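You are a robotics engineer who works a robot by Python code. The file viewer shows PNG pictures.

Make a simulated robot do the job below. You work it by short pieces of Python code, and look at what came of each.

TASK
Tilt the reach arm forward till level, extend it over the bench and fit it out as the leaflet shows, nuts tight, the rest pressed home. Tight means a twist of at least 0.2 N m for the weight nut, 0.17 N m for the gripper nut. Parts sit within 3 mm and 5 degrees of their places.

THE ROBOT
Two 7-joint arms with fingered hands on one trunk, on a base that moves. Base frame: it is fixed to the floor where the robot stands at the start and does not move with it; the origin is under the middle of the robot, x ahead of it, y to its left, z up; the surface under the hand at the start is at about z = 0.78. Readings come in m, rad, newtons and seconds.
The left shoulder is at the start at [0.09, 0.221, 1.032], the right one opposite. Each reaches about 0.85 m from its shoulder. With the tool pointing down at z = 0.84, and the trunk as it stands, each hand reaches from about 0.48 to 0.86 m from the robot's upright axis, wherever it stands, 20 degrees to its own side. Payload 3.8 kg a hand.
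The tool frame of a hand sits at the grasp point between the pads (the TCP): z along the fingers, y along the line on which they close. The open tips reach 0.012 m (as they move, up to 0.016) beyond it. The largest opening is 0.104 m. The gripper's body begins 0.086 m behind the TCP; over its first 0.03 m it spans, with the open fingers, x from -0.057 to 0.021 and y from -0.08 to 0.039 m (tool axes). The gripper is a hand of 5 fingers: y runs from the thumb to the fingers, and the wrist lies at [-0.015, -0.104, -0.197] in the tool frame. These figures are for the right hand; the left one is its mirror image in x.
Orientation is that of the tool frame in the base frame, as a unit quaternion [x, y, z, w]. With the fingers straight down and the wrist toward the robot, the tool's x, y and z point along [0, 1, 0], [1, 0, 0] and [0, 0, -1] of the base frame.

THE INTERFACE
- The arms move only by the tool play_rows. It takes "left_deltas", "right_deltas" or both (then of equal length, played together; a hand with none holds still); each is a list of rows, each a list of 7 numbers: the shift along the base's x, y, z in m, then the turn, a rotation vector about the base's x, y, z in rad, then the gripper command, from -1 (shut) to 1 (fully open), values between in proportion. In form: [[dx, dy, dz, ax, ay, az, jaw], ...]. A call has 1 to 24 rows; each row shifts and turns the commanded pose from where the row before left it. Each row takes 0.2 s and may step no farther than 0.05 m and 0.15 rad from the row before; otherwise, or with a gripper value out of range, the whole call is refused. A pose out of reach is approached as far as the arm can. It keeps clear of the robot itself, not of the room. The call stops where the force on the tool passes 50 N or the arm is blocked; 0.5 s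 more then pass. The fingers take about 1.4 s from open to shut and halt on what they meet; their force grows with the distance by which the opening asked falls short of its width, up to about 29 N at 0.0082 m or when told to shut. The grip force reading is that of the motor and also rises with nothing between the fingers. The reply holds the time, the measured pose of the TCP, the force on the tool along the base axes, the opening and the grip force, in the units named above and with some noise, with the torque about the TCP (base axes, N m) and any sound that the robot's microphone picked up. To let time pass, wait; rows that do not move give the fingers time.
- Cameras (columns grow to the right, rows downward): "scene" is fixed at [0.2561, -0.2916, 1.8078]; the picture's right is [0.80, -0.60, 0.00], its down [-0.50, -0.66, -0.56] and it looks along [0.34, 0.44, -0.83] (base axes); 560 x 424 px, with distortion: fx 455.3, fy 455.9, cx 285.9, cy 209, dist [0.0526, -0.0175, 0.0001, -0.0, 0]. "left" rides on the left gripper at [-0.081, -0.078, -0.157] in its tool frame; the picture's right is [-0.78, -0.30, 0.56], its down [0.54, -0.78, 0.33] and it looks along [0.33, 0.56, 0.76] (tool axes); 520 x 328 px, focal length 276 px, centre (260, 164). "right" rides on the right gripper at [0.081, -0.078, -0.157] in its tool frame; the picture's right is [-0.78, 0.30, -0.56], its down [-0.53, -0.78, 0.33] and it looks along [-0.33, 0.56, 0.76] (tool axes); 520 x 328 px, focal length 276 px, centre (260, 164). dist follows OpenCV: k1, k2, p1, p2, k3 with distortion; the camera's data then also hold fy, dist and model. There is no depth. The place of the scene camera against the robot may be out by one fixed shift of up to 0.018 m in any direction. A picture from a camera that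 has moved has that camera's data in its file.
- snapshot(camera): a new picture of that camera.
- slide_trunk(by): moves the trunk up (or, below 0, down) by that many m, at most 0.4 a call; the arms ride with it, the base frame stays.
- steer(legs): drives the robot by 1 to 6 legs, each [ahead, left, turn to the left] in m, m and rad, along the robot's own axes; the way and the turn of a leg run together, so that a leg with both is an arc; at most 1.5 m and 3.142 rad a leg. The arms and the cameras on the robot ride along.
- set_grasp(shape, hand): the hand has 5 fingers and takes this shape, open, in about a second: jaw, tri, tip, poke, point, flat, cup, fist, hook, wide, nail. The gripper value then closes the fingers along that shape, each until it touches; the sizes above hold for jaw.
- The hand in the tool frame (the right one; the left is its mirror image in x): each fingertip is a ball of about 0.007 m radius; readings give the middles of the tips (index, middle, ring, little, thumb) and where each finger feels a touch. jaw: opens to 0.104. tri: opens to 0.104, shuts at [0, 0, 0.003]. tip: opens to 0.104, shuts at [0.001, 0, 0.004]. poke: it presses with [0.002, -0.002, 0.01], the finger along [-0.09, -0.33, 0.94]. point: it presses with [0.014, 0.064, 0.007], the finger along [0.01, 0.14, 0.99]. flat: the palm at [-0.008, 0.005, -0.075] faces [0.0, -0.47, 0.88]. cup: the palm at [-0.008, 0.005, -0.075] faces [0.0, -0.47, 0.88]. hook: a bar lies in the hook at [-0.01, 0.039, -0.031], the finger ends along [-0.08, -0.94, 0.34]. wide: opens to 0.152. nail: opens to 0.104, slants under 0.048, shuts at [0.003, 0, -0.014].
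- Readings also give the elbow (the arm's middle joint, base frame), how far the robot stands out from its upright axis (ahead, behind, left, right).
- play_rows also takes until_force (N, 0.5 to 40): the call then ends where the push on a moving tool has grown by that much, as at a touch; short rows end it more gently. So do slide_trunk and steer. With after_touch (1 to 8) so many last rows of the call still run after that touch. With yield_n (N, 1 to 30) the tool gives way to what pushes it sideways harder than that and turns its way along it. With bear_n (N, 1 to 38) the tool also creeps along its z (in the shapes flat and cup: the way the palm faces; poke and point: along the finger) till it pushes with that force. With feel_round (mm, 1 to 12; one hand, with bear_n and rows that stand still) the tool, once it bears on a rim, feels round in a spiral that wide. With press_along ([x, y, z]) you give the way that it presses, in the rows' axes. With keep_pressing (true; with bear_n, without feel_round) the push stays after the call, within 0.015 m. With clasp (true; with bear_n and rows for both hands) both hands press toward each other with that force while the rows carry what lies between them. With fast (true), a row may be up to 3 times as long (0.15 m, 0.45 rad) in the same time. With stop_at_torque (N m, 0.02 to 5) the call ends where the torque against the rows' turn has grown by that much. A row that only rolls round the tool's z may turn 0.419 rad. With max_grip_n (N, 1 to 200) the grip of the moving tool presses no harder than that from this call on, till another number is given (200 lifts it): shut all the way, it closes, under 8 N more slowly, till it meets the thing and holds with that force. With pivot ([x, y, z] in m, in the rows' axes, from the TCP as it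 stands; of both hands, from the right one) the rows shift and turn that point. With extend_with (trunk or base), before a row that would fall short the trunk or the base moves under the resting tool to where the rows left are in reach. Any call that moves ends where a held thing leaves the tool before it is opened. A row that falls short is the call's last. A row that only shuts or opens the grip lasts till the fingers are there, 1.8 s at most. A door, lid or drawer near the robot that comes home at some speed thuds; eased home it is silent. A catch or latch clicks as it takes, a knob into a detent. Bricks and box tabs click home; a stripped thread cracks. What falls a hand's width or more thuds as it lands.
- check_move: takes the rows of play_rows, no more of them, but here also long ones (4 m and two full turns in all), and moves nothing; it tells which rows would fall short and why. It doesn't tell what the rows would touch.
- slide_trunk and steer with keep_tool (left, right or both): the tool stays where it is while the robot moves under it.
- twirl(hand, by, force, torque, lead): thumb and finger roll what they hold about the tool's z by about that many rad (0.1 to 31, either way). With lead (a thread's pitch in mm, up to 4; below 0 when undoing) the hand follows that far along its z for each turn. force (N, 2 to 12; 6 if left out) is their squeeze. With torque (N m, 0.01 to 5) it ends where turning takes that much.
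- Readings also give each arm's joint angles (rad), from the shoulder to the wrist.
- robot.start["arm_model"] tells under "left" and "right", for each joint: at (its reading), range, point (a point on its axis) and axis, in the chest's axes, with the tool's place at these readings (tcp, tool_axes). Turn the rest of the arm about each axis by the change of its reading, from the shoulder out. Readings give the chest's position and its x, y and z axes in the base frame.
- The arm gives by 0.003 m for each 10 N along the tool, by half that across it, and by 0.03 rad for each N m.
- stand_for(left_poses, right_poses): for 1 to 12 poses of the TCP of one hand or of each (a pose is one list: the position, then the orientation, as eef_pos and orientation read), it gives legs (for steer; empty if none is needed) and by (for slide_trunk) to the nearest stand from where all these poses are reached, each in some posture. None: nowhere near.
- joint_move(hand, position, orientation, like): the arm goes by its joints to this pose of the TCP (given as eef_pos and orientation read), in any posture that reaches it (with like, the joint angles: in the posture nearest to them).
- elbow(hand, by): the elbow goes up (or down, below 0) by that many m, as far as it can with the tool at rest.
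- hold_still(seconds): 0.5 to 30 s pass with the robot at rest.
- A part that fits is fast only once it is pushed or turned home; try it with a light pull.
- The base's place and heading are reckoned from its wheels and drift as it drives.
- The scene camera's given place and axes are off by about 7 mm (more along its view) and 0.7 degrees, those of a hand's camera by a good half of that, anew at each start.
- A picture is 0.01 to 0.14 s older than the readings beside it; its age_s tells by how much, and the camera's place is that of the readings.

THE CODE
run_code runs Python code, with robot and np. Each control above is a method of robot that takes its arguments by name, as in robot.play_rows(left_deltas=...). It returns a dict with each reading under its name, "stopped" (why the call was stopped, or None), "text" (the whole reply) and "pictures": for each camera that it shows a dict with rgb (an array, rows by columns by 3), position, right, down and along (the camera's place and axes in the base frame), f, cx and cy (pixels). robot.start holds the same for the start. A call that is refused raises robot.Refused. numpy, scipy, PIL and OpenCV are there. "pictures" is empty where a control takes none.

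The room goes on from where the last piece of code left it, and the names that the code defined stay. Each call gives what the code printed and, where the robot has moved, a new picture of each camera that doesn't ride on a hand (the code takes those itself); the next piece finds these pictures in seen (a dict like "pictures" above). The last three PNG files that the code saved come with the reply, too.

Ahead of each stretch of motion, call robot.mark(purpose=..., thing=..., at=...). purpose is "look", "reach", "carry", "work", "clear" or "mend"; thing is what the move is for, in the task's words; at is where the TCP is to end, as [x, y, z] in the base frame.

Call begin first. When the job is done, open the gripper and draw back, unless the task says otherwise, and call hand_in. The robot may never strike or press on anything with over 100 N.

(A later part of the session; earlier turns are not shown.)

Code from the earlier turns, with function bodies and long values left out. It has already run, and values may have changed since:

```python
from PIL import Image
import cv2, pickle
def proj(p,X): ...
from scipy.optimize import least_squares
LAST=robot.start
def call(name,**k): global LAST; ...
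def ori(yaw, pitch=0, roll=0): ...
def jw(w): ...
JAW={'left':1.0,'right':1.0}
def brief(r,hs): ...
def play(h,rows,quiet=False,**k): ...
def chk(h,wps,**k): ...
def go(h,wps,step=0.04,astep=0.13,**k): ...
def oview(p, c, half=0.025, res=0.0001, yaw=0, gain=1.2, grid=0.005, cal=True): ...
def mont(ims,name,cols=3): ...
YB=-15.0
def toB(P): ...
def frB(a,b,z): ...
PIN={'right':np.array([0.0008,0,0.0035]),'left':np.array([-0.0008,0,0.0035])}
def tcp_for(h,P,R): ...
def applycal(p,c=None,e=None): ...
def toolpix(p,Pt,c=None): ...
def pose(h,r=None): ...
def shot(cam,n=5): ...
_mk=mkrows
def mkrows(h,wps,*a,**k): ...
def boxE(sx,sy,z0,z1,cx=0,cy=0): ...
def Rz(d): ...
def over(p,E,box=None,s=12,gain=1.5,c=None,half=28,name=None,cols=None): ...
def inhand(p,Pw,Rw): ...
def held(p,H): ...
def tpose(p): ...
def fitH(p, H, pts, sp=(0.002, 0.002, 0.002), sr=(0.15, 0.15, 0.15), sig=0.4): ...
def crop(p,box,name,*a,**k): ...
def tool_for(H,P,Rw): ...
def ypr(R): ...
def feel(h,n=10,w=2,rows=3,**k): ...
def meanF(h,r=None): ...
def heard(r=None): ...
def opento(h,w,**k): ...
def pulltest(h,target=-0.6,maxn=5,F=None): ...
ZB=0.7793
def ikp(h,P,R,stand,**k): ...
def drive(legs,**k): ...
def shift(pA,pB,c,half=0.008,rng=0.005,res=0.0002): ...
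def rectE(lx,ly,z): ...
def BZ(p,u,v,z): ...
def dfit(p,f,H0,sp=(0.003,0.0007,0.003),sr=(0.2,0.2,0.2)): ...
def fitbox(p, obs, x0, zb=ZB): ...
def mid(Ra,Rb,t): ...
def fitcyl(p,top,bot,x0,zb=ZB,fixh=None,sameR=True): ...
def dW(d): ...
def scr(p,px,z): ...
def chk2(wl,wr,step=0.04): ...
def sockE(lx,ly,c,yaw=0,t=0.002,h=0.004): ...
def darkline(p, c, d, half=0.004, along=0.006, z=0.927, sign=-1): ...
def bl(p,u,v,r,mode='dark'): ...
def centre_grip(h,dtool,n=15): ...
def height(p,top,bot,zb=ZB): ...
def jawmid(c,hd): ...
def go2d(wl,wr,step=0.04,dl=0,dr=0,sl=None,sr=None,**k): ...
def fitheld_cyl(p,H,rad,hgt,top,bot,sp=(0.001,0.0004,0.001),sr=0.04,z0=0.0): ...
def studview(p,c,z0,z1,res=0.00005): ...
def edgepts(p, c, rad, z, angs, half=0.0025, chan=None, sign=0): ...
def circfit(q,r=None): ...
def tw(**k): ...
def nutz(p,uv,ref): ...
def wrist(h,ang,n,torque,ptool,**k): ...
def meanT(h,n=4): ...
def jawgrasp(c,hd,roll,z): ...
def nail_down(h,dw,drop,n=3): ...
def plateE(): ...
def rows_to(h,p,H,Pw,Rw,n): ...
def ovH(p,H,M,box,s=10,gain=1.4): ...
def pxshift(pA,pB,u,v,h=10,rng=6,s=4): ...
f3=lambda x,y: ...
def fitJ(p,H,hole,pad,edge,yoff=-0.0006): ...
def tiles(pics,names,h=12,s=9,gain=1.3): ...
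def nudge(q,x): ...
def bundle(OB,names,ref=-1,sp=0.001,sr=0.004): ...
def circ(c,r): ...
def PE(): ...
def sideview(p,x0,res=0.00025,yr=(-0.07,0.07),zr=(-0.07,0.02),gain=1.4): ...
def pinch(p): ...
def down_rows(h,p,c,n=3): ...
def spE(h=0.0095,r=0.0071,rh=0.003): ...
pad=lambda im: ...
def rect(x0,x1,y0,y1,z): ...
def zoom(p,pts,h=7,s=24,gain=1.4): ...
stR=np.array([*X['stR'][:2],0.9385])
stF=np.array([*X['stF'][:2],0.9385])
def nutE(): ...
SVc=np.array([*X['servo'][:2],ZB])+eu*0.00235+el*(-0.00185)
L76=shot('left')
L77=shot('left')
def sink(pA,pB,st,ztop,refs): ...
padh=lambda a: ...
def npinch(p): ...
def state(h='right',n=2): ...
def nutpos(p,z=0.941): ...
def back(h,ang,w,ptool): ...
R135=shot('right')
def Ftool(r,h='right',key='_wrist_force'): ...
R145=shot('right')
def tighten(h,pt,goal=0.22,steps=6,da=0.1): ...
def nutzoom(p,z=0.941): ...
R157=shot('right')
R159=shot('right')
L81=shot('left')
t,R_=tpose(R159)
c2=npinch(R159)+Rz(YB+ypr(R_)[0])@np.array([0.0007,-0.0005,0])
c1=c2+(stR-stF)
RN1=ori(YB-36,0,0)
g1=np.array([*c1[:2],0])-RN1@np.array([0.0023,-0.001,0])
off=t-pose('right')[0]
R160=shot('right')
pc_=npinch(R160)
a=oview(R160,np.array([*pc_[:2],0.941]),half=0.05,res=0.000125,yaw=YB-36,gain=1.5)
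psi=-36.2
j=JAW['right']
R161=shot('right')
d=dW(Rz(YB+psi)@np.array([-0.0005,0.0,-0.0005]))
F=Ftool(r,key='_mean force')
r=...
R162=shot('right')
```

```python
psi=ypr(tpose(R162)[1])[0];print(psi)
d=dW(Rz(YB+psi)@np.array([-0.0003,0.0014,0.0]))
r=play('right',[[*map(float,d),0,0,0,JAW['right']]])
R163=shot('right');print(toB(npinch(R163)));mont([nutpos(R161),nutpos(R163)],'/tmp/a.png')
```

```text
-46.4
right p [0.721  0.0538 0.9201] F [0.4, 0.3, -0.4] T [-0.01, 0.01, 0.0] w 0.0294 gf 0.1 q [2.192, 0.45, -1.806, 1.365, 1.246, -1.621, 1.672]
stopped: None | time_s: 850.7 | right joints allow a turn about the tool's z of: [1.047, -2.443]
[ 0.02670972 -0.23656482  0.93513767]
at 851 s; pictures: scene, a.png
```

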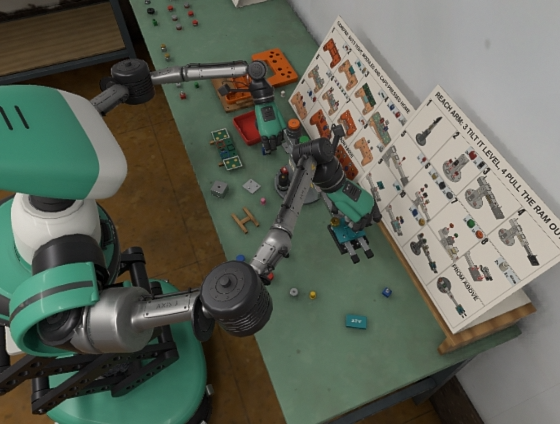

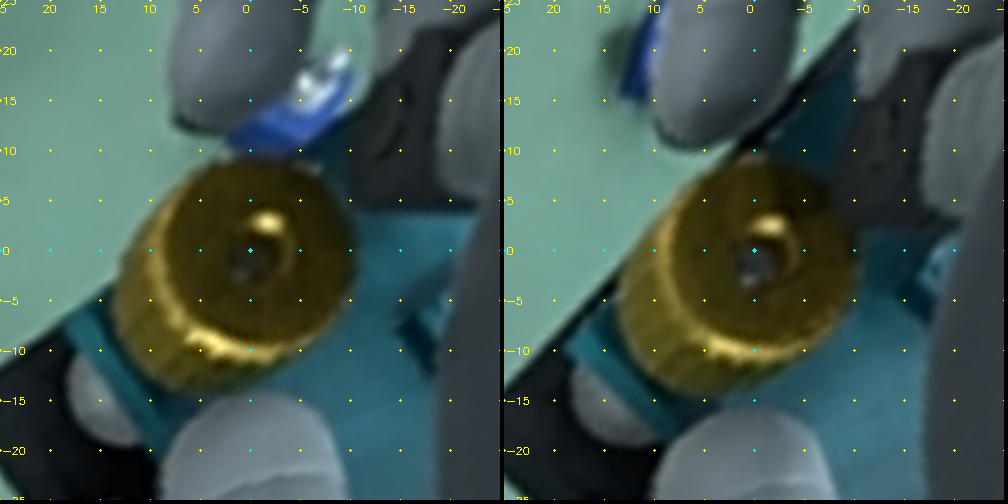

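```python
L82=shot('left');print(LAST['left_fingertips'][0],LAST['left_fingertips'][4],LAST['left_gripper_width'],LAST['left_finger_force'],LAST.get('left_touch'),LAST['left_wrist_force'])
ims=[]
for p in (L81,L82):
    pc_=pinch(p);ims.append(oview(p,np.array([*pc_[:2],ZB+0.020]),half=0.05,res=0.000125,yaw=YB-93.5,gain=1.5))
mont(ims,'/tmp/a.png')
for p in (R135,R145,R157,R161,R162): print(pxshift(p,R163,*np.round(proj(applycal(p),npinch(p)*[1,1,0]+[0,0,0.941])).astype(int),9))
```

```text
[-0.0014, 0.0087, 0.004] [-0.0002, -0.0112, 0.0027] 0.0073 3.2 None [0.4, 0.3, 6.1]
(np.float64(0.0), np.float64(0.75), 0.88)
(np.float64(2.25), np.float64(1.75), 0.89)
(np.float64(-0.25), np.float64(-1.5), 0.55)
(np.float64(2.25), np.float64(-0.5), 0.92)
(np.float64(4.0), np.float64(2.75), 0.93)
at 851 s; pictures: a.png
```

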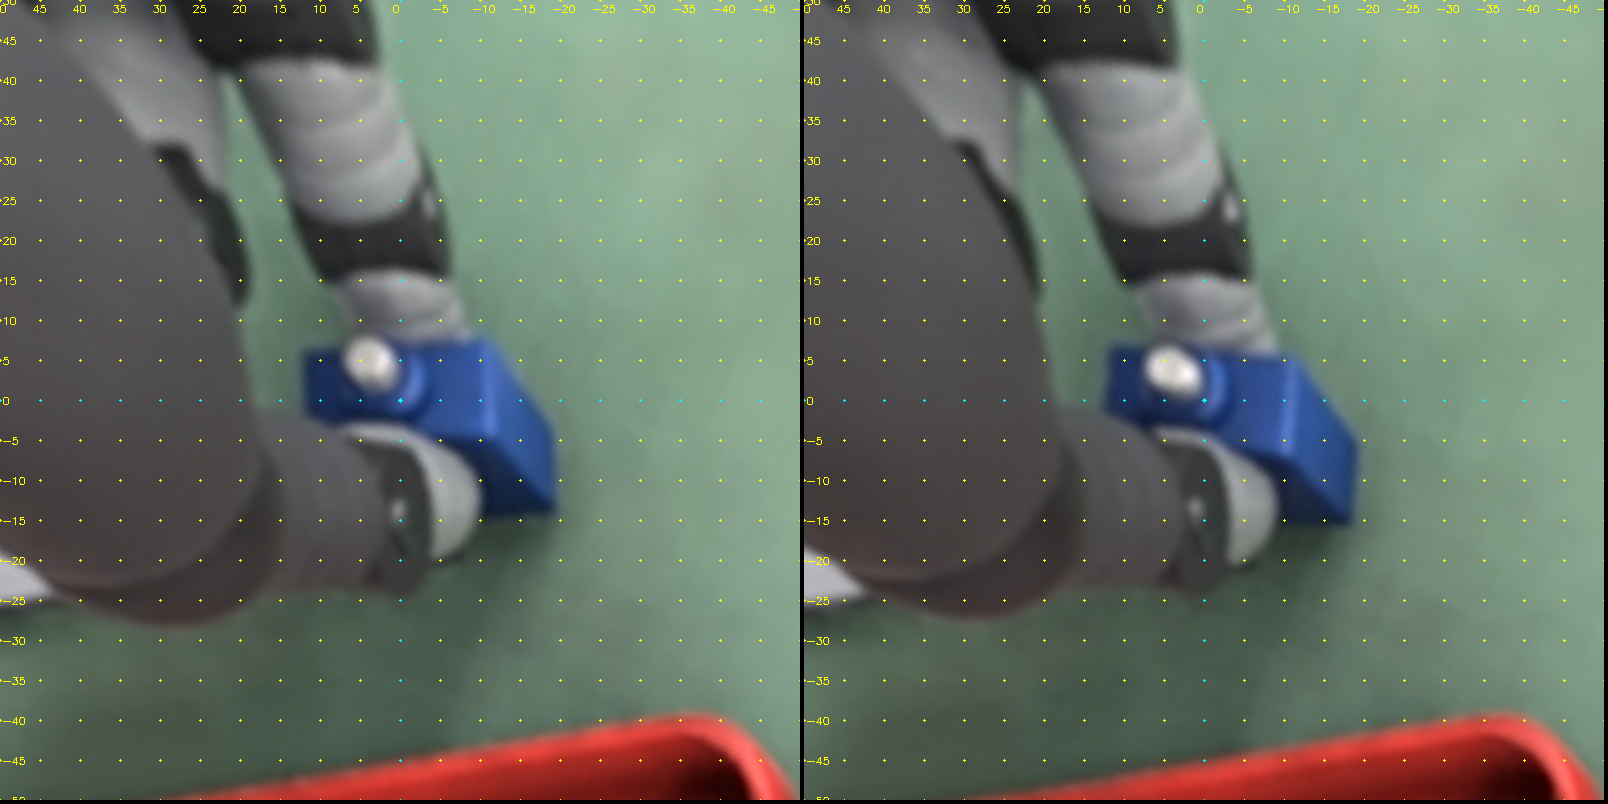

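```python
r=play('right',[[0,0,0.0004,0,0,0,JAW['right']]]+[[0]*6+[-1]]*3,max_grip_n=9)
print('left',r['left_wrist_force'],r['left_finger_force'],r['left_fingertips'][0],r['left_fingertips'][4])
r=play('right',[[0]*6+[-1]]*2,max_grip_n=29)
F=Ftool(r,key='_mean force');print('F',np.round(F,1),'Tz',r['right_ft_torque'][2],r['right_finger_force'],r['right_fingertips'][0],r['right_fingertips'][4])
if abs(F[0])<3:
    r=tighten('right',(0.002,-0.001,-0.015),goal=0.215,steps=6,da=0.09)
r=play('right',[[0]*6+[jw(0.029)]]*2)
print(r['right_fingertips'][0],r['right_fingertips'][4],r.get('right_touch'),heard())
print('left',r['left_wrist_force'],r['left_finger_force'],r['left_fingertips'][0],r['left_fingertips'][4])
R164=shot('right');mont([nutpos(R163),nutpos(R164)],'/tmp/a.png')
```

```text
right p [0.7206 0.0548 0.9214] F [-0.6, 3.2, -0.1] T [-0.05, 0.0, -0.01] w 0.0111 gf 9.0 q [2.194, 0.449, -1.806, 1.365, 1.244, -1.623, 1.672]
stopped: None | time_s: 852.8 | left_mean force: [-0.31, 0.16, 0.45] | left_touch: [[-0.0008, 0.007, 0.0041], -, -, -, [0.0005, -0.0058, 0.0027]] | right_mean force: [-0.61, 2.07, -0.27] | right_touch: [[0.0031, 0.009, -0.0144], -, -, -, [0.0022, -0.01, -0.0147]] | right joints allow a turn about the tool's z of: [1.047, -2.443]
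left [0.3, 0.1, -0.6] 0.5 [-0.0014, 0.0087, 0.004] [0.0, -0.0096, 0.0026]
right p [0.7211 0.0548 0.9215] F [0.9, 2.4, 0.3] T [-0.15, -0.03, 0.04] w 0.0091 gf 28.8 q [2.194, 0.447, -1.806, 1.365, 1.243, -1.621, 1.672]
stopped: None | time_s: 853.7 | left_mean force: [-0.38, 0.09, 0.78] | left_touch: [[-0.001, 0.0071, 0.0038], -, -, -, [0.0002, -0.006, 0.0028]] | right_mean force: [0.17, 2.84, 0.04] | right_touch: [[0.0007, 0.0075, -0.0106], -, -, -, [0.0029, -0.0099, -0.0156]] | right joints allow a turn about the tool's z of: [1.047, -2.443]
F [ 1.5 -2.4 -0. ] Tz 0.04 28.8 [0.0033, 0.0109, -0.0138] [0.0041, -0.0142, -0.0154]
0 t 854.5 Tz 0.11 F [ 4.  -3.2  0.4] tips [[3.3, 10.9, -13.8], [2.8, -13.0, -14.5]] touch [[1.3, 7.4, -10.6], [2.2, -10.1, -15.0]] None []
1 t 855.1 Tz 0.14 F [ 4.9 -1.8 -0.2] tips [[2.8, 10.8, -13.5], [1.4, -14.0, -14.6]] touch [[0.2, 6.8, -9.8], [1.2, -10.5, -15.6]] None []
2 t 855.9 Tz 0.18 F [ 5.6 -0.6 -0.7] tips [[2.8, 10.8, -13.5], [-0.4, -14.2, -15.4]] touch [[-0.1, 7.5, -10.0], [-0.7, -10.6, -15.3]] None []
3 t 856.6 Tz 0.2 F [ 5.1 -2.  -0.4] tips [[3.9, 10.8, -13.2], [-1.8, -14.6, -15.1]] touch [[0.7, 7.1, -9.5], [0.4, -10.1, -14.9]] None []
4 t 857.3 Tz 0.2 F [ 7.4 -1.4 -1.6] tips [[3.9, 10.8, -13.2], [-1.8, -14.6, -15.1]] touch [[0.1, 6.2, -9.2], [-0.9, -10.2, -15.4]] None []
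right p [0.7224 0.055  0.9233] F [-0.5, -0.3, 0.5] T [-0.01, -0.02, 0.01] w 0.0302 gf 0.0 q [2.147, 0.26, -1.792, 1.087, 1.279, -1.854, 1.948]
stopped: None | time_s: 859.9 | left_mean force: [0.08, -0.08, 0.46] | left_touch: [[-0.0007, 0.0065, 0.0046], -, -, -, [0.0004, -0.0057, 0.0028]] | right_mean force: [1.6, 0.1, -0.08] | right joints allow a turn about the tool's z of: [0.524, -2.967]
[0.0017, 0.0226, -0.0129] [0.0021, -0.0228, -0.0155] None []
left [0.1, 0.6, 0.4] 0.7 [-0.0014, 0.0087, 0.004] [-0.0002, -0.0103, 0.0025]
at 860 s; pictures: scene, a.png
```

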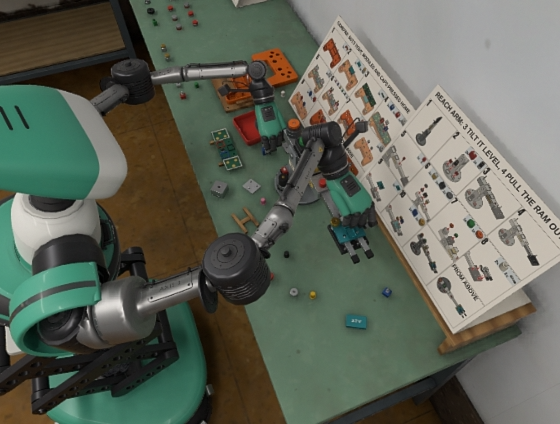

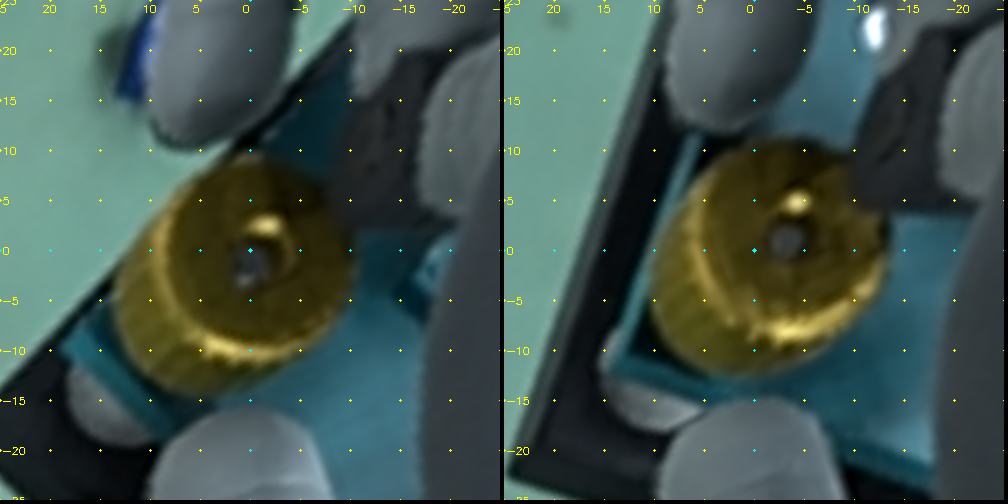

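```python
robot.mark(purpose='clear',thing='brass gripper nuts',at=[float(v) for v in frB(-0.14,-0.47,1.0)])
j=jw(0.031)
r=play('right',[[0,0,0.008,0,0,0,j],[0,0,0.012,0,0,0,j],[0,0,0.015,0,0,0,j]],until_force=4)
R165=shot('right')
if not r['stopped']:
    PR,RR0=pose('right');Rpk=ori(YB+0,0,0)
    b=mkrows('right',[(frB(-0.03,-0.33,1.0),mid(RR0,Rpk,0.5),j),(frB(-0.14,-0.47,1.0),Rpk,j)],0.035,0.13)
    a=[[0]*6+[jw(0.002)]]*len(b)
    r=call('play_rows',left_deltas=[[float(v) for v in x] for x in a],right_deltas=b,max_grip_n=9);JAW['left']=jw(0.002);brief(r,['left','right'])
L83=shot('left');print(LAST['left_fingertips'][0],LAST['left_fingertips'][4])
ims=[crop(p,(245,180,305,240),'/tmp/t.png',10,gain=1.5) for p in (L76,L77,L83)]
Image.fromarray(np.concatenate(ims,1)).save('/tmp/a.png')
```

```text
right p [0.7194 0.0548 0.9568] F [-0.5, 0.3, 0.0] T [0.0, 0.0, 0.02] w 0.0306 gf 0.1 q [2.185, 0.25, -1.758, 1.044, 1.292, -1.902, 1.908]
stopped: None | time_s: 861.6 | left_touch: [[-0.0013, 0.007, 0.0047], -, -, -, [-0.0006, -0.0061, 0.0033]] | right joints allow a turn about the tool's z of: [0.524, -2.967]
left p [0.7493 0.4394 0.7977] F [-0.6, 0.1, 0.1] T [0.01, -0.05, 0.01] w 0.0019 gf 8.7 q [1.564, 0.853, -1.21, 1.26, 1.969, -1.44, -1.276]
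right p [ 0.5045 -0.1259  0.9989] F [-0.3, 1.0, 0.5] T [-0.03, -0.01, 0.0] w 0.0306 gf 0.1 q [2.365, 1.531, -1.588, 1.972, 1.508, -1.422, 0.438]
stopped: None | time_s: 864.3 | left_touch: [[-0.0009, 0.0074, 0.0036], -, -, -, [0.0007, -0.006, 0.0031]] | left joints allow a turn about the tool's z of: [1.745, -4.014] | right joints allow a turn about the tool's z of: [2.269, -1.92]
[-0.0015, 0.0078, 0.0043] [0.001, -0.0081, 0.003]
at 864 s; pictures: scene, a.png
```

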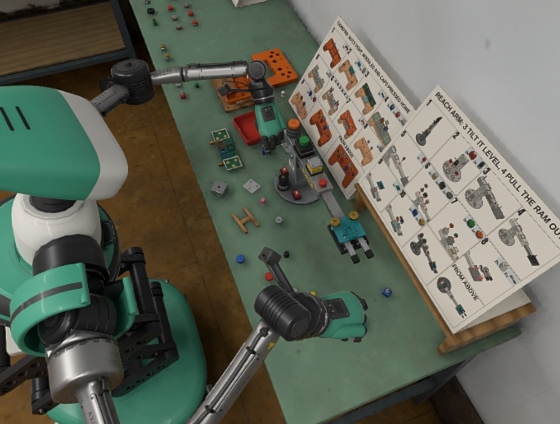

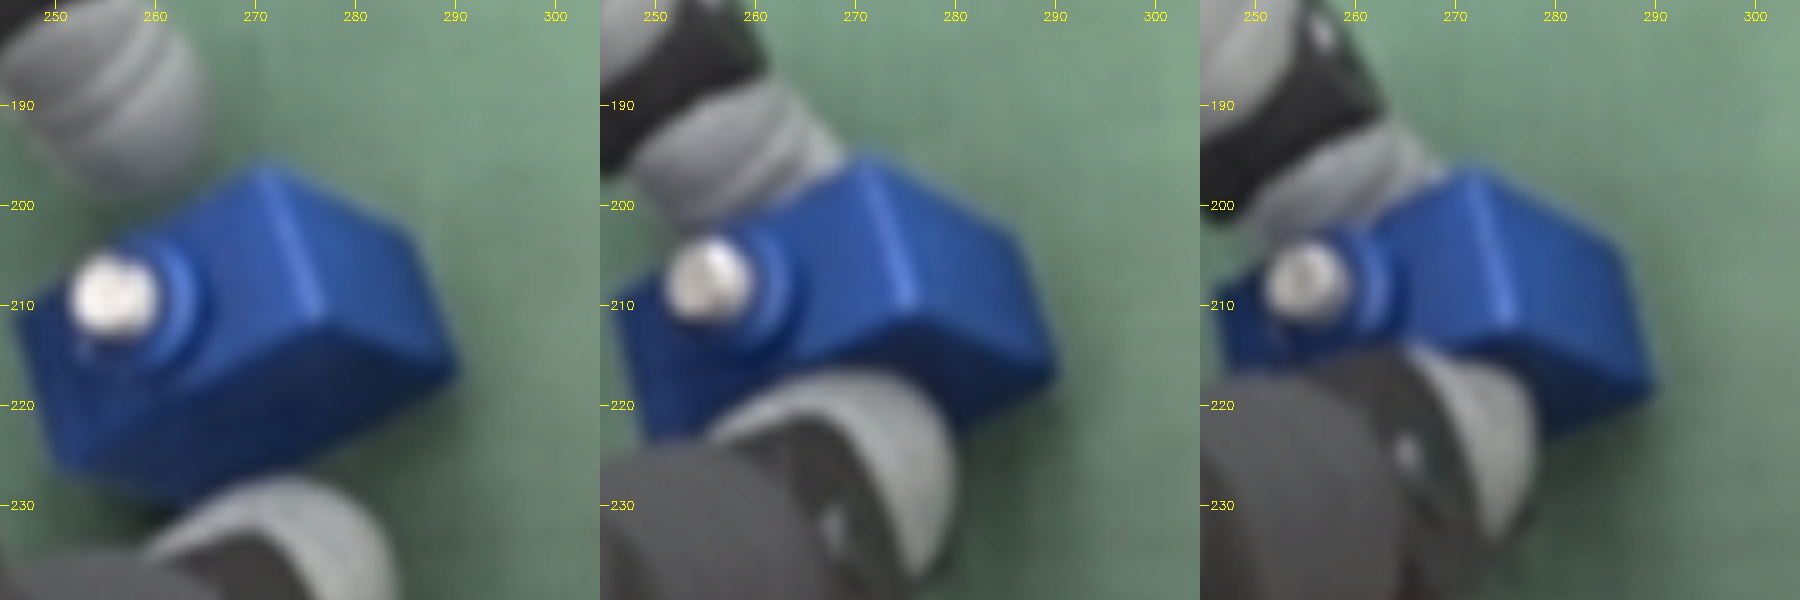

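```python
import inspect
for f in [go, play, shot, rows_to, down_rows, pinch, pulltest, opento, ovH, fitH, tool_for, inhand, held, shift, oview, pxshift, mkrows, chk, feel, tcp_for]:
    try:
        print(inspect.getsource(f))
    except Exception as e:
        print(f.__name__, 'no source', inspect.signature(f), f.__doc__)
print(brief(LAST) if callable(brief) else None)
```

```text
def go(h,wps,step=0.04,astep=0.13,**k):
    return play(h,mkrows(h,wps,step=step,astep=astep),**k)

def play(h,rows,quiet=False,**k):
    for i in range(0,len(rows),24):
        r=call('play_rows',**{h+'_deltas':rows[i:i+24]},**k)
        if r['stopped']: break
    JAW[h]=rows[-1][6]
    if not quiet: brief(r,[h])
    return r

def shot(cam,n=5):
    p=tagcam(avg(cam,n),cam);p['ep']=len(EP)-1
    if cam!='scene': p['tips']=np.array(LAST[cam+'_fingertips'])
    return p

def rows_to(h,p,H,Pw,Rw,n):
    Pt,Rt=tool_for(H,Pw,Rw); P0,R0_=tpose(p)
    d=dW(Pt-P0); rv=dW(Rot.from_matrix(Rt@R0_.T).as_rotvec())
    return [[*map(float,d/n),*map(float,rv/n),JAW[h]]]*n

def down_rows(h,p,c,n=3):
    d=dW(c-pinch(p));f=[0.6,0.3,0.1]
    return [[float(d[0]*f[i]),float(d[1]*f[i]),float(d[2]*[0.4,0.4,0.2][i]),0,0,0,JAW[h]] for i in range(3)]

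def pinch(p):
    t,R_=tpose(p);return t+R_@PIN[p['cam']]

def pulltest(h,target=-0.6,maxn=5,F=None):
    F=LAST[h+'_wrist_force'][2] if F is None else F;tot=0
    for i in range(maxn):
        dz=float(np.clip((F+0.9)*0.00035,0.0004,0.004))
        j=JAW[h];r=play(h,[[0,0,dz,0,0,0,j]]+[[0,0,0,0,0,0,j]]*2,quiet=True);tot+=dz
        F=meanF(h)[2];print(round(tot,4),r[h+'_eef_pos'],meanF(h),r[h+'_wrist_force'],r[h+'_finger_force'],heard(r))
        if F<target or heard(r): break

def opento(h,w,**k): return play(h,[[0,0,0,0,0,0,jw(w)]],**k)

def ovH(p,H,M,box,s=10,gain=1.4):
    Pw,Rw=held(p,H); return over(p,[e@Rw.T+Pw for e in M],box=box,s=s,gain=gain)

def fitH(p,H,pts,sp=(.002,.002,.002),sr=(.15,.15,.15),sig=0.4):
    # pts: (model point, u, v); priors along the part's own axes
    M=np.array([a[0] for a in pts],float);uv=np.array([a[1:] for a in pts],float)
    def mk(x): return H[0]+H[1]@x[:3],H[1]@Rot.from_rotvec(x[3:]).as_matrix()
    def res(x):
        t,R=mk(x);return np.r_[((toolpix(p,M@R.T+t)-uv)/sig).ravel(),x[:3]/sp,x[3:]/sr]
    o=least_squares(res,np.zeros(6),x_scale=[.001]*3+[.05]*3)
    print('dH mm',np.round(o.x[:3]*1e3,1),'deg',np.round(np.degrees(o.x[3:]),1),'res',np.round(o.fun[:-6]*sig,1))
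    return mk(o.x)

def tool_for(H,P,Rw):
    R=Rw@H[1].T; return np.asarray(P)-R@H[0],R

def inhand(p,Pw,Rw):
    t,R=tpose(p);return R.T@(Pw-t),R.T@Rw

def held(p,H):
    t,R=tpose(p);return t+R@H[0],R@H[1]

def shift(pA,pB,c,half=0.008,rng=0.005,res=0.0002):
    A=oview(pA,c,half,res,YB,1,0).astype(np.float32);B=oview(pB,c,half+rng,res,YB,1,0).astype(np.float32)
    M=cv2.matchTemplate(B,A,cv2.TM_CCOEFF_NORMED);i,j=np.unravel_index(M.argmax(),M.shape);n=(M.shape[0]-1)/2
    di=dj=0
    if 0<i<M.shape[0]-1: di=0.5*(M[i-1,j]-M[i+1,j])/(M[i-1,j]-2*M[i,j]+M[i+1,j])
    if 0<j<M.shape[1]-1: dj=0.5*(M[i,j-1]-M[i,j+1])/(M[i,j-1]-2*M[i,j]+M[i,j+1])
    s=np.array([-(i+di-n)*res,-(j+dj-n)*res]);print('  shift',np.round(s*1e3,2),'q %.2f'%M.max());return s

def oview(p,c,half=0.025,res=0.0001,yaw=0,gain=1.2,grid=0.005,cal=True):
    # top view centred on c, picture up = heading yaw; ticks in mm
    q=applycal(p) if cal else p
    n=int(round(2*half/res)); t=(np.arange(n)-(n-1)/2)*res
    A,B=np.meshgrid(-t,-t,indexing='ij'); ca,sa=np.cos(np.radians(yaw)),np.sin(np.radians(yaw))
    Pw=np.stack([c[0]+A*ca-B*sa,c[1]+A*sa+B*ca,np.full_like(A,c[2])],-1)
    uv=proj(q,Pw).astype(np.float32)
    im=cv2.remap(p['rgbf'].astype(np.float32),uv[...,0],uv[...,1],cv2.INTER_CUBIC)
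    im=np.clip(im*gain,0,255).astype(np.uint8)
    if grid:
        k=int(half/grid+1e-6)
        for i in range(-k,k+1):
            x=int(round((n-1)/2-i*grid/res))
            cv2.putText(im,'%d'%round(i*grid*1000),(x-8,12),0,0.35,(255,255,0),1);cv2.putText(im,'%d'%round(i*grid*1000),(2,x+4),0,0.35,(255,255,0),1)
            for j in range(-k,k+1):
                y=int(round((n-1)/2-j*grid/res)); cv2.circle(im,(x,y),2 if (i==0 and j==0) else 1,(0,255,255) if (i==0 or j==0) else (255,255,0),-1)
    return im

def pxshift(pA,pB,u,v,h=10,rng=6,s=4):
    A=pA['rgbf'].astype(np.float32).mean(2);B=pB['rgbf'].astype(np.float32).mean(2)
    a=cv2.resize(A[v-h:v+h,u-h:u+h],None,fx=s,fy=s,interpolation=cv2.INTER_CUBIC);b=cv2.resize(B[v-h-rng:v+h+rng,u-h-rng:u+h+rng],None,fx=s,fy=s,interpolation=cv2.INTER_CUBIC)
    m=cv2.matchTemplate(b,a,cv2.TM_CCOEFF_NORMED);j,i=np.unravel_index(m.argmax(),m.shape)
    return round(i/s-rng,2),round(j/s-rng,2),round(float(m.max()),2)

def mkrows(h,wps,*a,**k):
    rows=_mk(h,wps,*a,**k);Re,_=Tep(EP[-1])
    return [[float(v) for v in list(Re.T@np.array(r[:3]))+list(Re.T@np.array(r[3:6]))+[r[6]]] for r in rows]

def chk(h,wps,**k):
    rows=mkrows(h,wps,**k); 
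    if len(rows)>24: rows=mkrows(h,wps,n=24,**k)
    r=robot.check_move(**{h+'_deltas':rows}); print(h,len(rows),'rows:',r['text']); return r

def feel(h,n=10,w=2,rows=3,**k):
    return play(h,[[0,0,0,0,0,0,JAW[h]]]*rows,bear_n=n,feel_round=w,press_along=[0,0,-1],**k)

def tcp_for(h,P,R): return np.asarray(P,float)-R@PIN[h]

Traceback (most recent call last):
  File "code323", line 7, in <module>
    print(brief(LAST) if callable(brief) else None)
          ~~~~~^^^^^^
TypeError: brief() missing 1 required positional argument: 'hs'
at 864 s; pictures: none, as the robot has not moved
```

```python
L84=shot('left');S39=shot('scene')
brief(LAST,['left','right'])
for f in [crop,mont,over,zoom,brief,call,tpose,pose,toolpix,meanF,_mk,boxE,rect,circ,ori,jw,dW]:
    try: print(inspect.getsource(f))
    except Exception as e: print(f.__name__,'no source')
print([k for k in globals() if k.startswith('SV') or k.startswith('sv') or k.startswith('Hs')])
from PIL import Image
Image.fromarray(cv2.resize(np.clip(L84['rgbf']*1.2,0,255).astype(np.uint8),None,fx=2,fy=2,interpolation=cv2.INTER_CUBIC)).save('a.png')
Image.fromarray(cv2.resize(np.clip(S39['rgbf']*1.1,0,255).astype(np.uint8),None,fx=2,fy=2,interpolation=cv2.INTER_CUBIC)).save('b.png')
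```

```text
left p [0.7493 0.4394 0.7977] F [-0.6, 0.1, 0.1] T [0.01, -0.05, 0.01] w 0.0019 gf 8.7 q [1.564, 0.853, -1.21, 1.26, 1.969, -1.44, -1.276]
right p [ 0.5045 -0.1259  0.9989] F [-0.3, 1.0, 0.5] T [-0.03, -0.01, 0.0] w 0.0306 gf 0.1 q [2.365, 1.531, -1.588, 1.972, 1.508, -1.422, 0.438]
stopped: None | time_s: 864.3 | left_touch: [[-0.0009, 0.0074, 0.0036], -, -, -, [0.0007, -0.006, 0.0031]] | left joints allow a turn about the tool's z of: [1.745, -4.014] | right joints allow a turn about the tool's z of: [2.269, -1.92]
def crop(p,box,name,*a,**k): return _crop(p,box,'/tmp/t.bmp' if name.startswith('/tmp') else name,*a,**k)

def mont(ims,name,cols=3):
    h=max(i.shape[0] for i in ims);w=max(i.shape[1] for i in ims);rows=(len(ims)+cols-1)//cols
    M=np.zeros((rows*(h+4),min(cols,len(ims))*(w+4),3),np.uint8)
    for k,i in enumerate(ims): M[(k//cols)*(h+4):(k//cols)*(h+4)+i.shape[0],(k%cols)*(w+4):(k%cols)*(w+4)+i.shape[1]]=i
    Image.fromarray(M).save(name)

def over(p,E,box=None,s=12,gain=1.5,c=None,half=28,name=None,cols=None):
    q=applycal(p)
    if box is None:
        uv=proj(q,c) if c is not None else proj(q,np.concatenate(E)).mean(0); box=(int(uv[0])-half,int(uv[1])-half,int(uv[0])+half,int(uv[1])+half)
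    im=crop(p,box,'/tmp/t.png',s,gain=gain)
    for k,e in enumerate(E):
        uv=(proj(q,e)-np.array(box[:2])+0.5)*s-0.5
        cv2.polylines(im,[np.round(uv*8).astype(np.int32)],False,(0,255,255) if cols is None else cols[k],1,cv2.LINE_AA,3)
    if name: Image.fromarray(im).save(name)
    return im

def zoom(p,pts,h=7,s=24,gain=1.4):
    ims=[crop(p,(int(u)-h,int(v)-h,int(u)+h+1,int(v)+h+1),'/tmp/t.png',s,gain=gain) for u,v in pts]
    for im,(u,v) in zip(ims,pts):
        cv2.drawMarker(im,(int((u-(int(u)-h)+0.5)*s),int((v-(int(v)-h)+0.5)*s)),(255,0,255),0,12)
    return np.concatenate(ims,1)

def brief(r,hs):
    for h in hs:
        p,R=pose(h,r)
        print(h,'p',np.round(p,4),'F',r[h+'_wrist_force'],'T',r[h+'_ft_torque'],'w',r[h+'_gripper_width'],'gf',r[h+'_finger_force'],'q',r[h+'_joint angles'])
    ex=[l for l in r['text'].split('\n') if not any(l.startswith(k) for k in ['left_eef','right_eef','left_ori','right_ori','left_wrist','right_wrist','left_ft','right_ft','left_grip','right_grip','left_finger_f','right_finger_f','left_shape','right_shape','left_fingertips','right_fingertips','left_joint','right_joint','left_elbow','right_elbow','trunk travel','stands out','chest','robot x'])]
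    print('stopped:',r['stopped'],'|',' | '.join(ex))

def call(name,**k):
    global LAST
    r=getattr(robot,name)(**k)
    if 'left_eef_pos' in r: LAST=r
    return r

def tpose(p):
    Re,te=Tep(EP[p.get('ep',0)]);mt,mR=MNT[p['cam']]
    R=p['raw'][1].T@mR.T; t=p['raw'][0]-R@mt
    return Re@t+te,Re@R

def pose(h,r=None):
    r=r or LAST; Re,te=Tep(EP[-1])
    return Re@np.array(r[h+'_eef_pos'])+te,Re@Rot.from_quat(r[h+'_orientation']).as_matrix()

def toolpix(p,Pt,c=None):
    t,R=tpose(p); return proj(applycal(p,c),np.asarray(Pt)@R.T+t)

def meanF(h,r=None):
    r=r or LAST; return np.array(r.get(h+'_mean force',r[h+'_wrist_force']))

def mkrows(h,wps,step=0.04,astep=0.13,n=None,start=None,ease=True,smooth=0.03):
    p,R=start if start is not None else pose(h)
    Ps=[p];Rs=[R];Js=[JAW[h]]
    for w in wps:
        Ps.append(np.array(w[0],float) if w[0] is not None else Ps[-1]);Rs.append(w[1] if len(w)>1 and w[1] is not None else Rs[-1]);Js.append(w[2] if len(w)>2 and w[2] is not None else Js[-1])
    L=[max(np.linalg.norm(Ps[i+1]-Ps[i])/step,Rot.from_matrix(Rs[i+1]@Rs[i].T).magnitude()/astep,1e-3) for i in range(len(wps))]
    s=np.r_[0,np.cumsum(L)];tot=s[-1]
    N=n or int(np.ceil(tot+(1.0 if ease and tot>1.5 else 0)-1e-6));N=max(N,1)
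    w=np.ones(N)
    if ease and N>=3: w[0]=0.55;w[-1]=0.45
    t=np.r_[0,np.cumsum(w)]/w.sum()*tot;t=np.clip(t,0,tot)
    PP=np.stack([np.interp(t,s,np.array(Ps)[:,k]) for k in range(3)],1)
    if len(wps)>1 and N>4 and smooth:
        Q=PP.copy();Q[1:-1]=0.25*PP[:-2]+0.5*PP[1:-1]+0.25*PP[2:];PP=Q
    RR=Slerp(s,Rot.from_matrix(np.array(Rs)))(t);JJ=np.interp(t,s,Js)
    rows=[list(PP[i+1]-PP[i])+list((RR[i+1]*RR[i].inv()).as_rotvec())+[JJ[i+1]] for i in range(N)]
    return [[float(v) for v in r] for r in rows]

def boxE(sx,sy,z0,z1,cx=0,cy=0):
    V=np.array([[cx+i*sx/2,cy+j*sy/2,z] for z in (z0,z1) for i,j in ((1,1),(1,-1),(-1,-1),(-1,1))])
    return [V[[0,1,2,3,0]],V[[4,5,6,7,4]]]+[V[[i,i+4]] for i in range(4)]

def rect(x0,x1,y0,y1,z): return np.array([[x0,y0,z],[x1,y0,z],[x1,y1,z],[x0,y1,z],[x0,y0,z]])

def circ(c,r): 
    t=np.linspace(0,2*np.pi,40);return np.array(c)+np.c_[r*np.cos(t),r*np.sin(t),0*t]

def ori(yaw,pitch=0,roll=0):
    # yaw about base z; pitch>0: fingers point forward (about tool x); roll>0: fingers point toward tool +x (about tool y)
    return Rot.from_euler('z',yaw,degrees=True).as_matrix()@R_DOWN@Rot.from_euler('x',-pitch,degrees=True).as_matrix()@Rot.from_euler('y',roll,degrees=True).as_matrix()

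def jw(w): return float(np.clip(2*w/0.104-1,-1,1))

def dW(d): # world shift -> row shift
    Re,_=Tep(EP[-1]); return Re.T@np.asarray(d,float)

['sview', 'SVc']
at 864 s; pictures: a.png, b.png
```

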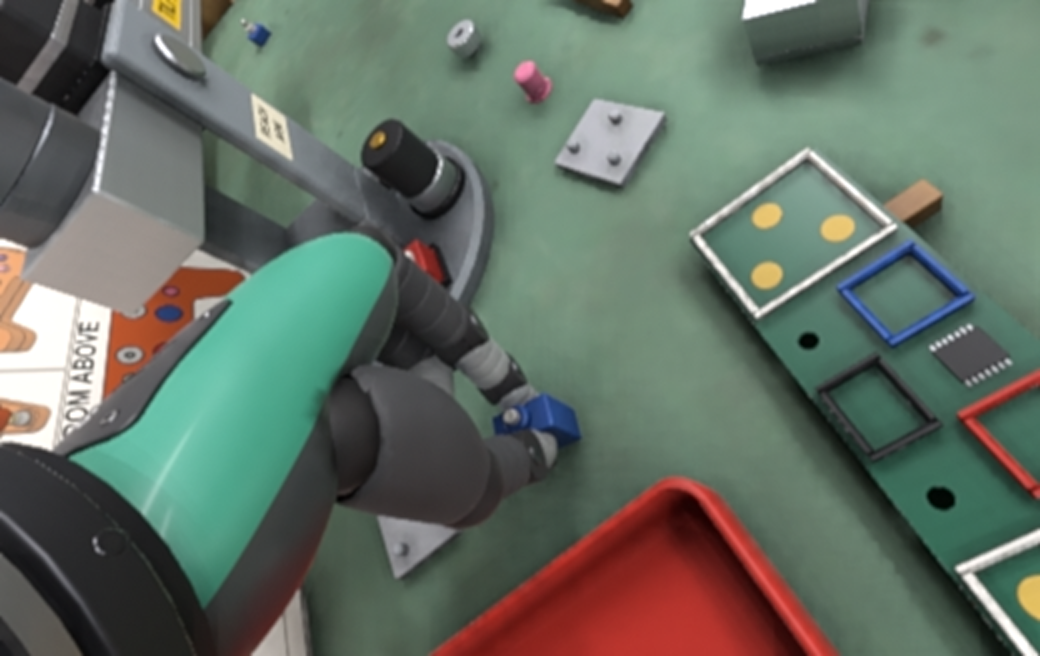

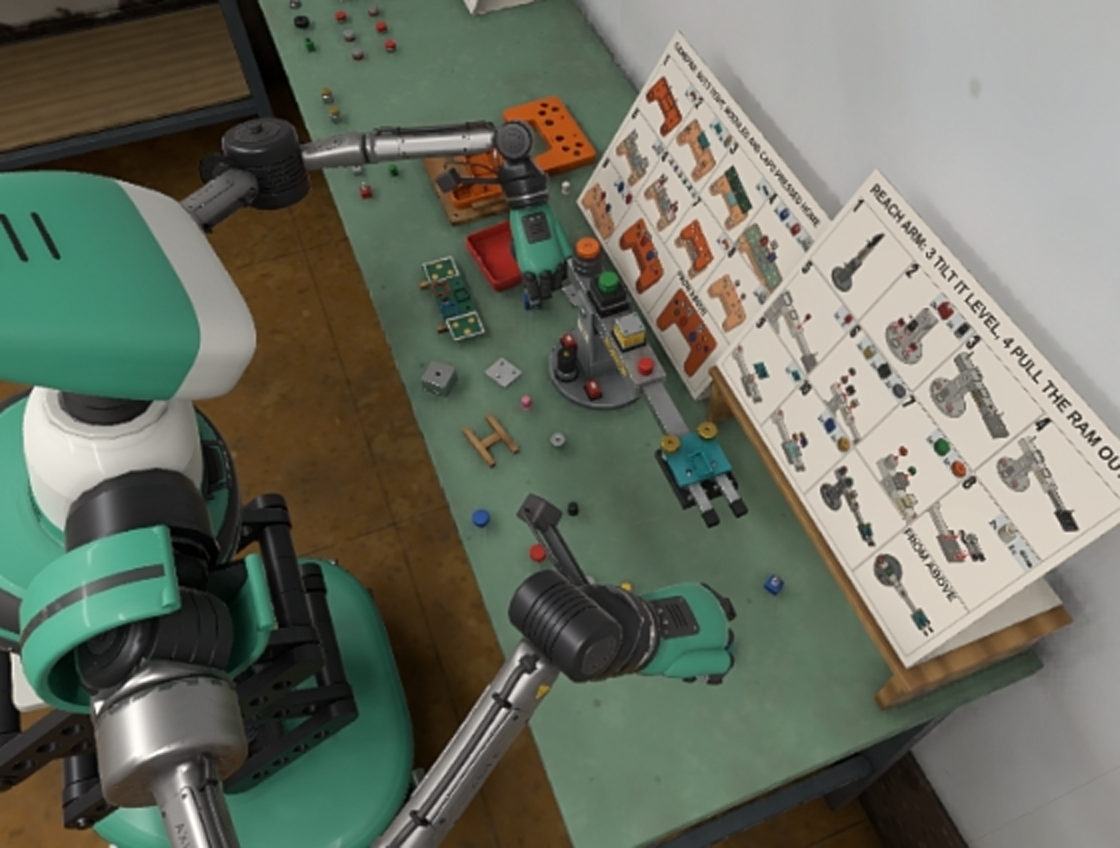

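```python
box=(225,175,305,245)
mont([crop(L77,box,'/tmp/t.png',9,gain=1.7),crop(L84,box,'/tmp/t.png',9,gain=1.7)],'a.png',2)
print(L77['tips'],L84['tips'])
print(LAST['text'])
print(SVc,toB(SVc),PIN)
```

```text
[[-0.0008  0.0106  0.0046]
 [ 0.0087 -0.0032 -0.0576]
 [ 0.0258 -0.0059 -0.0637]
 [ 0.0355 -0.0076 -0.0687]
 [-0.0004 -0.0126  0.0023]] [[-0.0015  0.0078  0.0043]
 [ 0.0094 -0.0013 -0.058 ]
 [ 0.0251 -0.0055 -0.0649]
 [ 0.0361 -0.006  -0.0702]
 [ 0.001  -0.0081  0.003 ]]
time_s: 864.3
left_eef_pos: [0.7533, 0.4417, 0.7977]
left_orientation: [0.987, -0.161, -0.002, 0.003]
left_wrist_force: [-0.6, 0.1, 0.1]
left_ft_torque: [0.01, -0.05, 0.01]
left_gripper_width: 0.0019
left_finger_force: 8.7
left_shape: tip
left_fingertips: [[-0.0015, 0.0078, 0.0043], [0.0094, -0.0013, -0.058], [0.0251, -0.0055, -0.0649], [0.0361, -0.006, -0.0702], [0.001, -0.0081, 0.003]]
left_touch: [[-0.0009, 0.0074, 0.0036], -, -, -, [0.0007, -0.006, 0.0031]]
left_joint angles: [1.564, 0.853, -1.21, 1.26, 1.969, -1.44, -1.276]
left_elbow: [0.5216, 0.7086, 0.9786]
right_eef_pos: [0.5052, -0.1222, 0.9989]
right_orientation: [0.794, 0.608, 0.002, 0.002]
right_wrist_force: [-0.3, 1.0, 0.5]
right_ft_torque: [-0.03, -0.01, 0.0]
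right_gripper_width: 0.0306
right_finger_force: 0.1
right_shape: nail
right_fingertips: [[0.0021, 0.0232, -0.0126], [-0.0094, -0.0027, -0.0475], [-0.0252, -0.0075, -0.0556], [-0.0355, -0.0089, -0.0622], [0.0021, -0.0228, -0.0155]]
right_joint angles: [2.365, 1.531, -1.588, 1.972, 1.508, -1.422, 0.438]
right_elbow: [0.1067, -0.1463, 1.0501]
left joints allow a turn about the tool's z of: [1.745, -4.014]
right joints allow a turn about the tool's z of: [2.269, -1.92]
trunk travel left (down, up): [-0.125, 0.331]
robot x, y, heading: [0.1192, 0.3845, -0.273]
stands out: [0.661, 0.375, 0.493, 0.575]
chest position: [0.1719, 0.3681, 1.0421]
chest axes: [[0.9233, -0.2585, -0.284], [0.2696, 0.963, 0.0001], [0.2734, -0.0766, 0.9588]]
[0.74812542 0.44023894 0.7793    ] [-0.04940169  0.13985416  0.7793    ] {'right': array([0.0008, 0.    , 0.0035]), 'left': array([-0.0008,  0.    ,  0.0035])}
at 864 s; pictures: a.png
```

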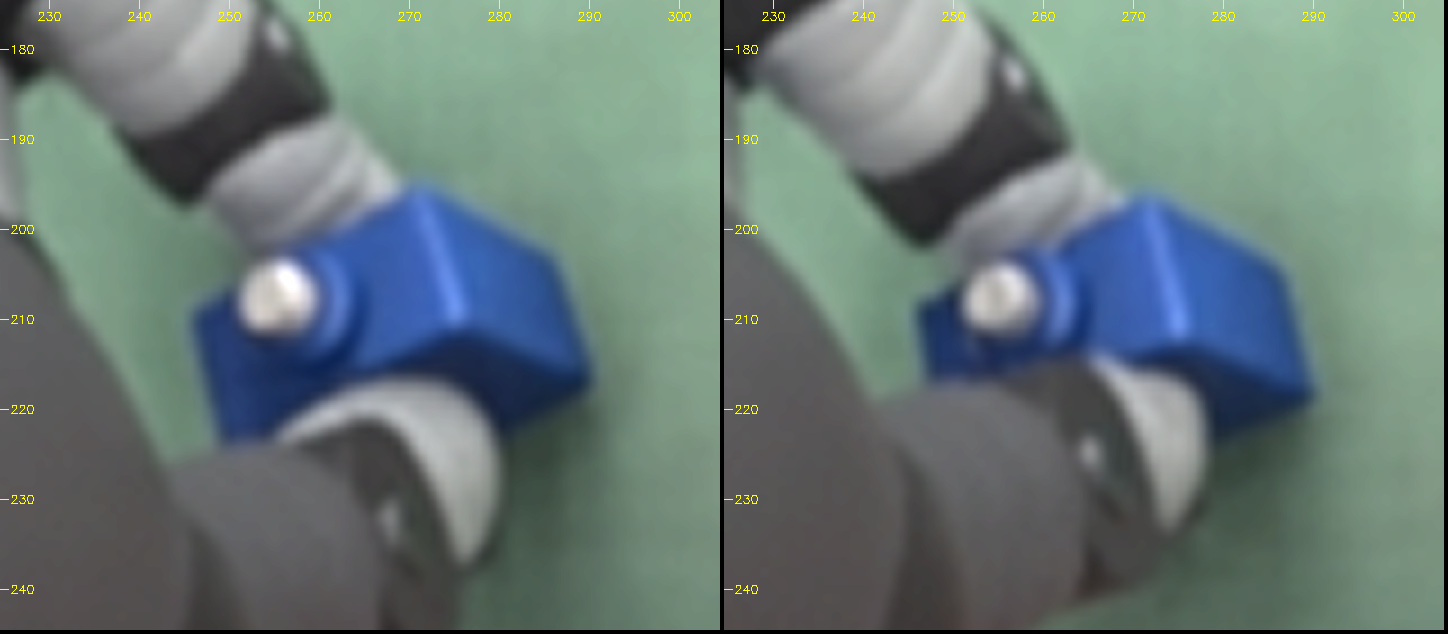

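```python
robot.mark(purpose="mend",thing="blue servo (pinch has crept; renew it)",at=[float(v) for v in LAST['left_eef_pos']])
r=play('left',[[0,0,0,0,0,0,jw(0.010)],[0,0,0,0,0,0,jw(0.020)]])
print(r['left_fingertips'],r.get('left_touch'))
L85=shot('left')
mont([crop(L84,box,'/tmp/t.png',9,gain=1.7),crop(L85,box,'/tmp/t.png',9,gain=1.7)],'a.png',2)
```

```text
left p [0.7495 0.4393 0.7976] F [0.7, 0.2, 0.4] T [-0.01, 0.02, 0.01] w 0.0179 gf 0.1 q [1.564, 0.853, -1.21, 1.26, 1.969, -1.44, -1.276]
stopped: None | time_s: 866.2 | left_mean force: [-0.12, 0.03, -0.19] | right_mean force: [-0.14, -0.14, 0.01] | left joints allow a turn about the tool's z of: [1.745, -4.014]
[[-0.0004, 0.0166, 0.0044], [0.0089, -0.003, -0.0469], [0.0255, -0.0065, -0.0557], [0.036, -0.0081, -0.0619], [-0.0003, -0.0175, 0.003]] None
at 866 s; pictures: scene, a.png
```

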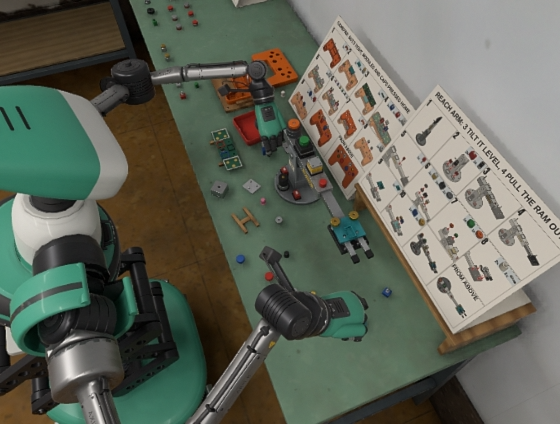

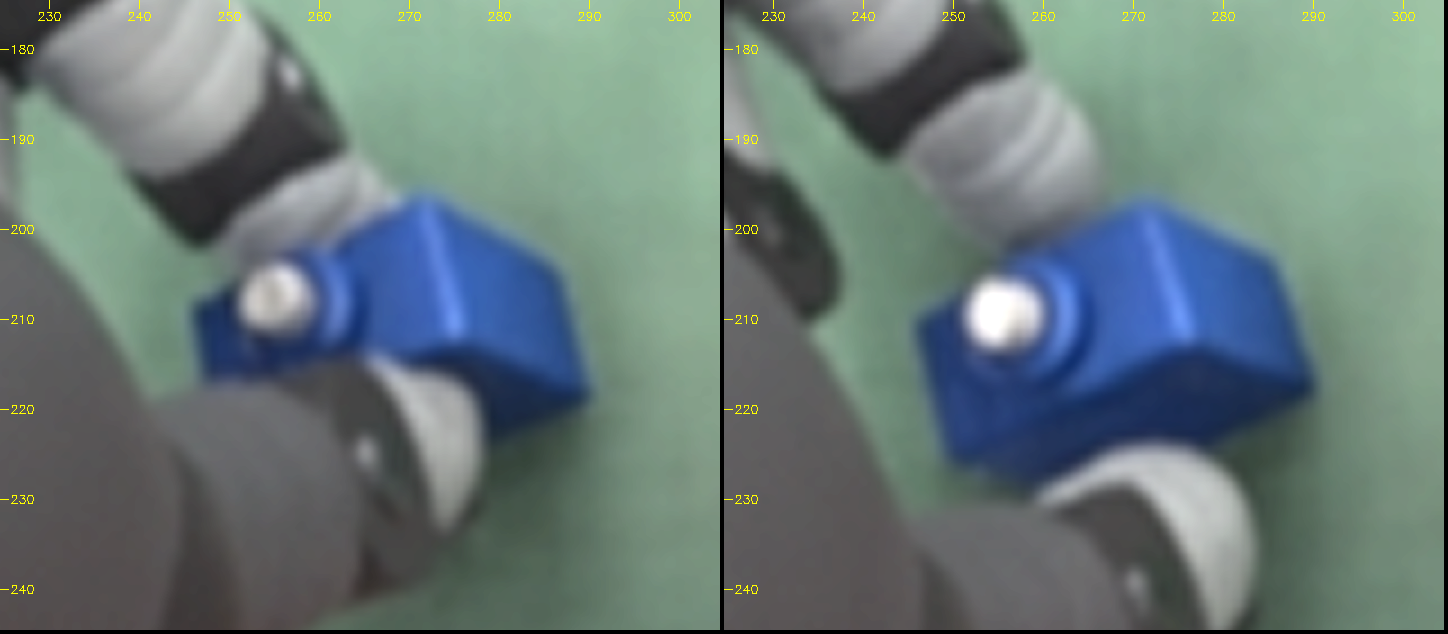

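```python
t,R=tpose(L85)
print(toB(t),ypr(R))
obs=np.array([[271.8,196.5],[275.9,212.8],[249.6,226.0],[245.8,209.6],[285.9,203.4],[290.3,217.8]])
def svpts(x):
    a,b,yaw,Lx,Wy,Hz=x
    Rw=Rz(YB+yaw);c=frB(a,b,ZB)
    # long axis along a; far side = index finger side (-b); picture right = -a
    M=np.array([[-Lx/2,-Wy/2,Hz],[-Lx/2,Wy/2,Hz],[Lx/2,Wy/2,Hz],[Lx/2,-Wy/2,Hz],[-Lx/2,-Wy/2,0],[-Lx/2,Wy/2,0]])
    return M@Rw.T+c
o=least_squares(lambda x:(proj(applycal(L85),svpts(x))-obs).ravel(),[-0.049,0.14,-3,0.023,0.0125,0.02],x_scale=[.001,.001,1,.001,.001,.001])
print(np.round(o.x,4),np.round(o.fun,2))
a,b,yaw,Lx,Wy,Hz=o.x
E=[e@Rz(YB+yaw).T+frB(a,b,ZB) for e in boxE(Lx,Wy,0,Hz)]
Image.fromarray(over(L85,E,box=box,s=12,gain=1.7)).save('a.png')
Hs=inhand(L85,frB(a,b,ZB),Rz(YB+yaw));print(np.round(Hs[0],4),np.round(Hs[1],3))
```

```text
[-0.04845471  0.13956534  0.7977827 ] [-93.1   0.4  -0.2]
[-0.0488  0.1402 -7.7927  0.0229  0.0124  0.0207] [-0.17 -0.    0.39 -0.24 -0.14 -0.38  0.06  0.21 -0.26 -0.09  0.09  0.53]
[-0.0003 -0.0007  0.0185] [[ 0.997  0.081 -0.003]
 [ 0.081 -0.997  0.007]
 [-0.003 -0.007 -1.   ]]
at 866 s; pictures: a.png
```

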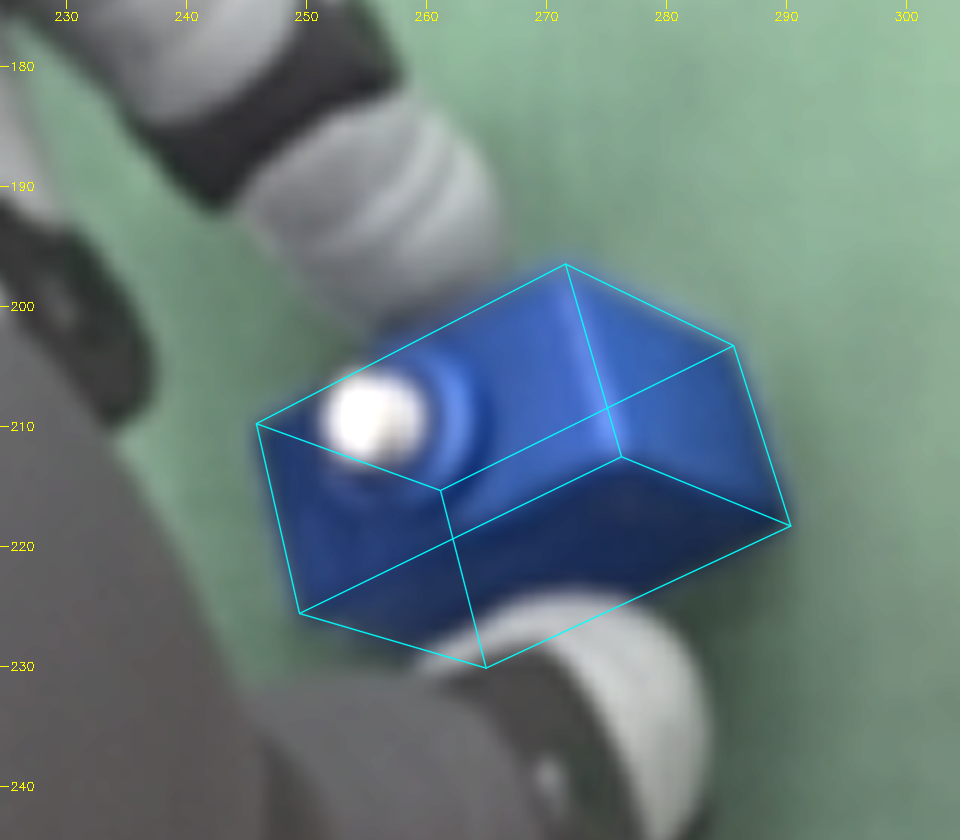

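```python
SVM=boxE(0.023,0.0124,0,0.0207)
SKc=frB(0.003,-0.2708,0.927)
wps=[(frB(-0.052,0.140,0.83),ori(YB-97)),(frB(-0.125,0.10,0.96),ori(YB-70)),(frB(-0.11,-0.13,1.0),ori(YB-20)),(frB(0.001,-0.215,0.98),ori(YB+0)),(frB(0.003,-0.2708,0.96),ori(YB)),(frB(0.003,-0.2708,0.943),ori(YB))]
r=chk('left',wps)
print({k:v for k,v in r.items() if k not in('text','pictures')})
print(len(mkrows('left',wps[:4])))
```

```text
left 18 rows: every row is in reach
left fingertips at the last pose, as now bent (base frame): [[0.711, 0.029, 0.94], [0.694, 0.043, 0.991], [0.695, 0.059, 1.0], [0.697, 0.07, 1.006], [0.677, 0.038, 0.941]]
{'stopped': None, 'every row is in reach': '', 'left fingertips at the last pose, as now bent (base frame)': [[0.711, 0.029, 0.94], [0.694, 0.043, 0.991], [0.695, 0.059, 1.0], [0.697, 0.07, 1.006], [0.677, 0.038, 0.941]]}
16
at 866 s; pictures: scene
```

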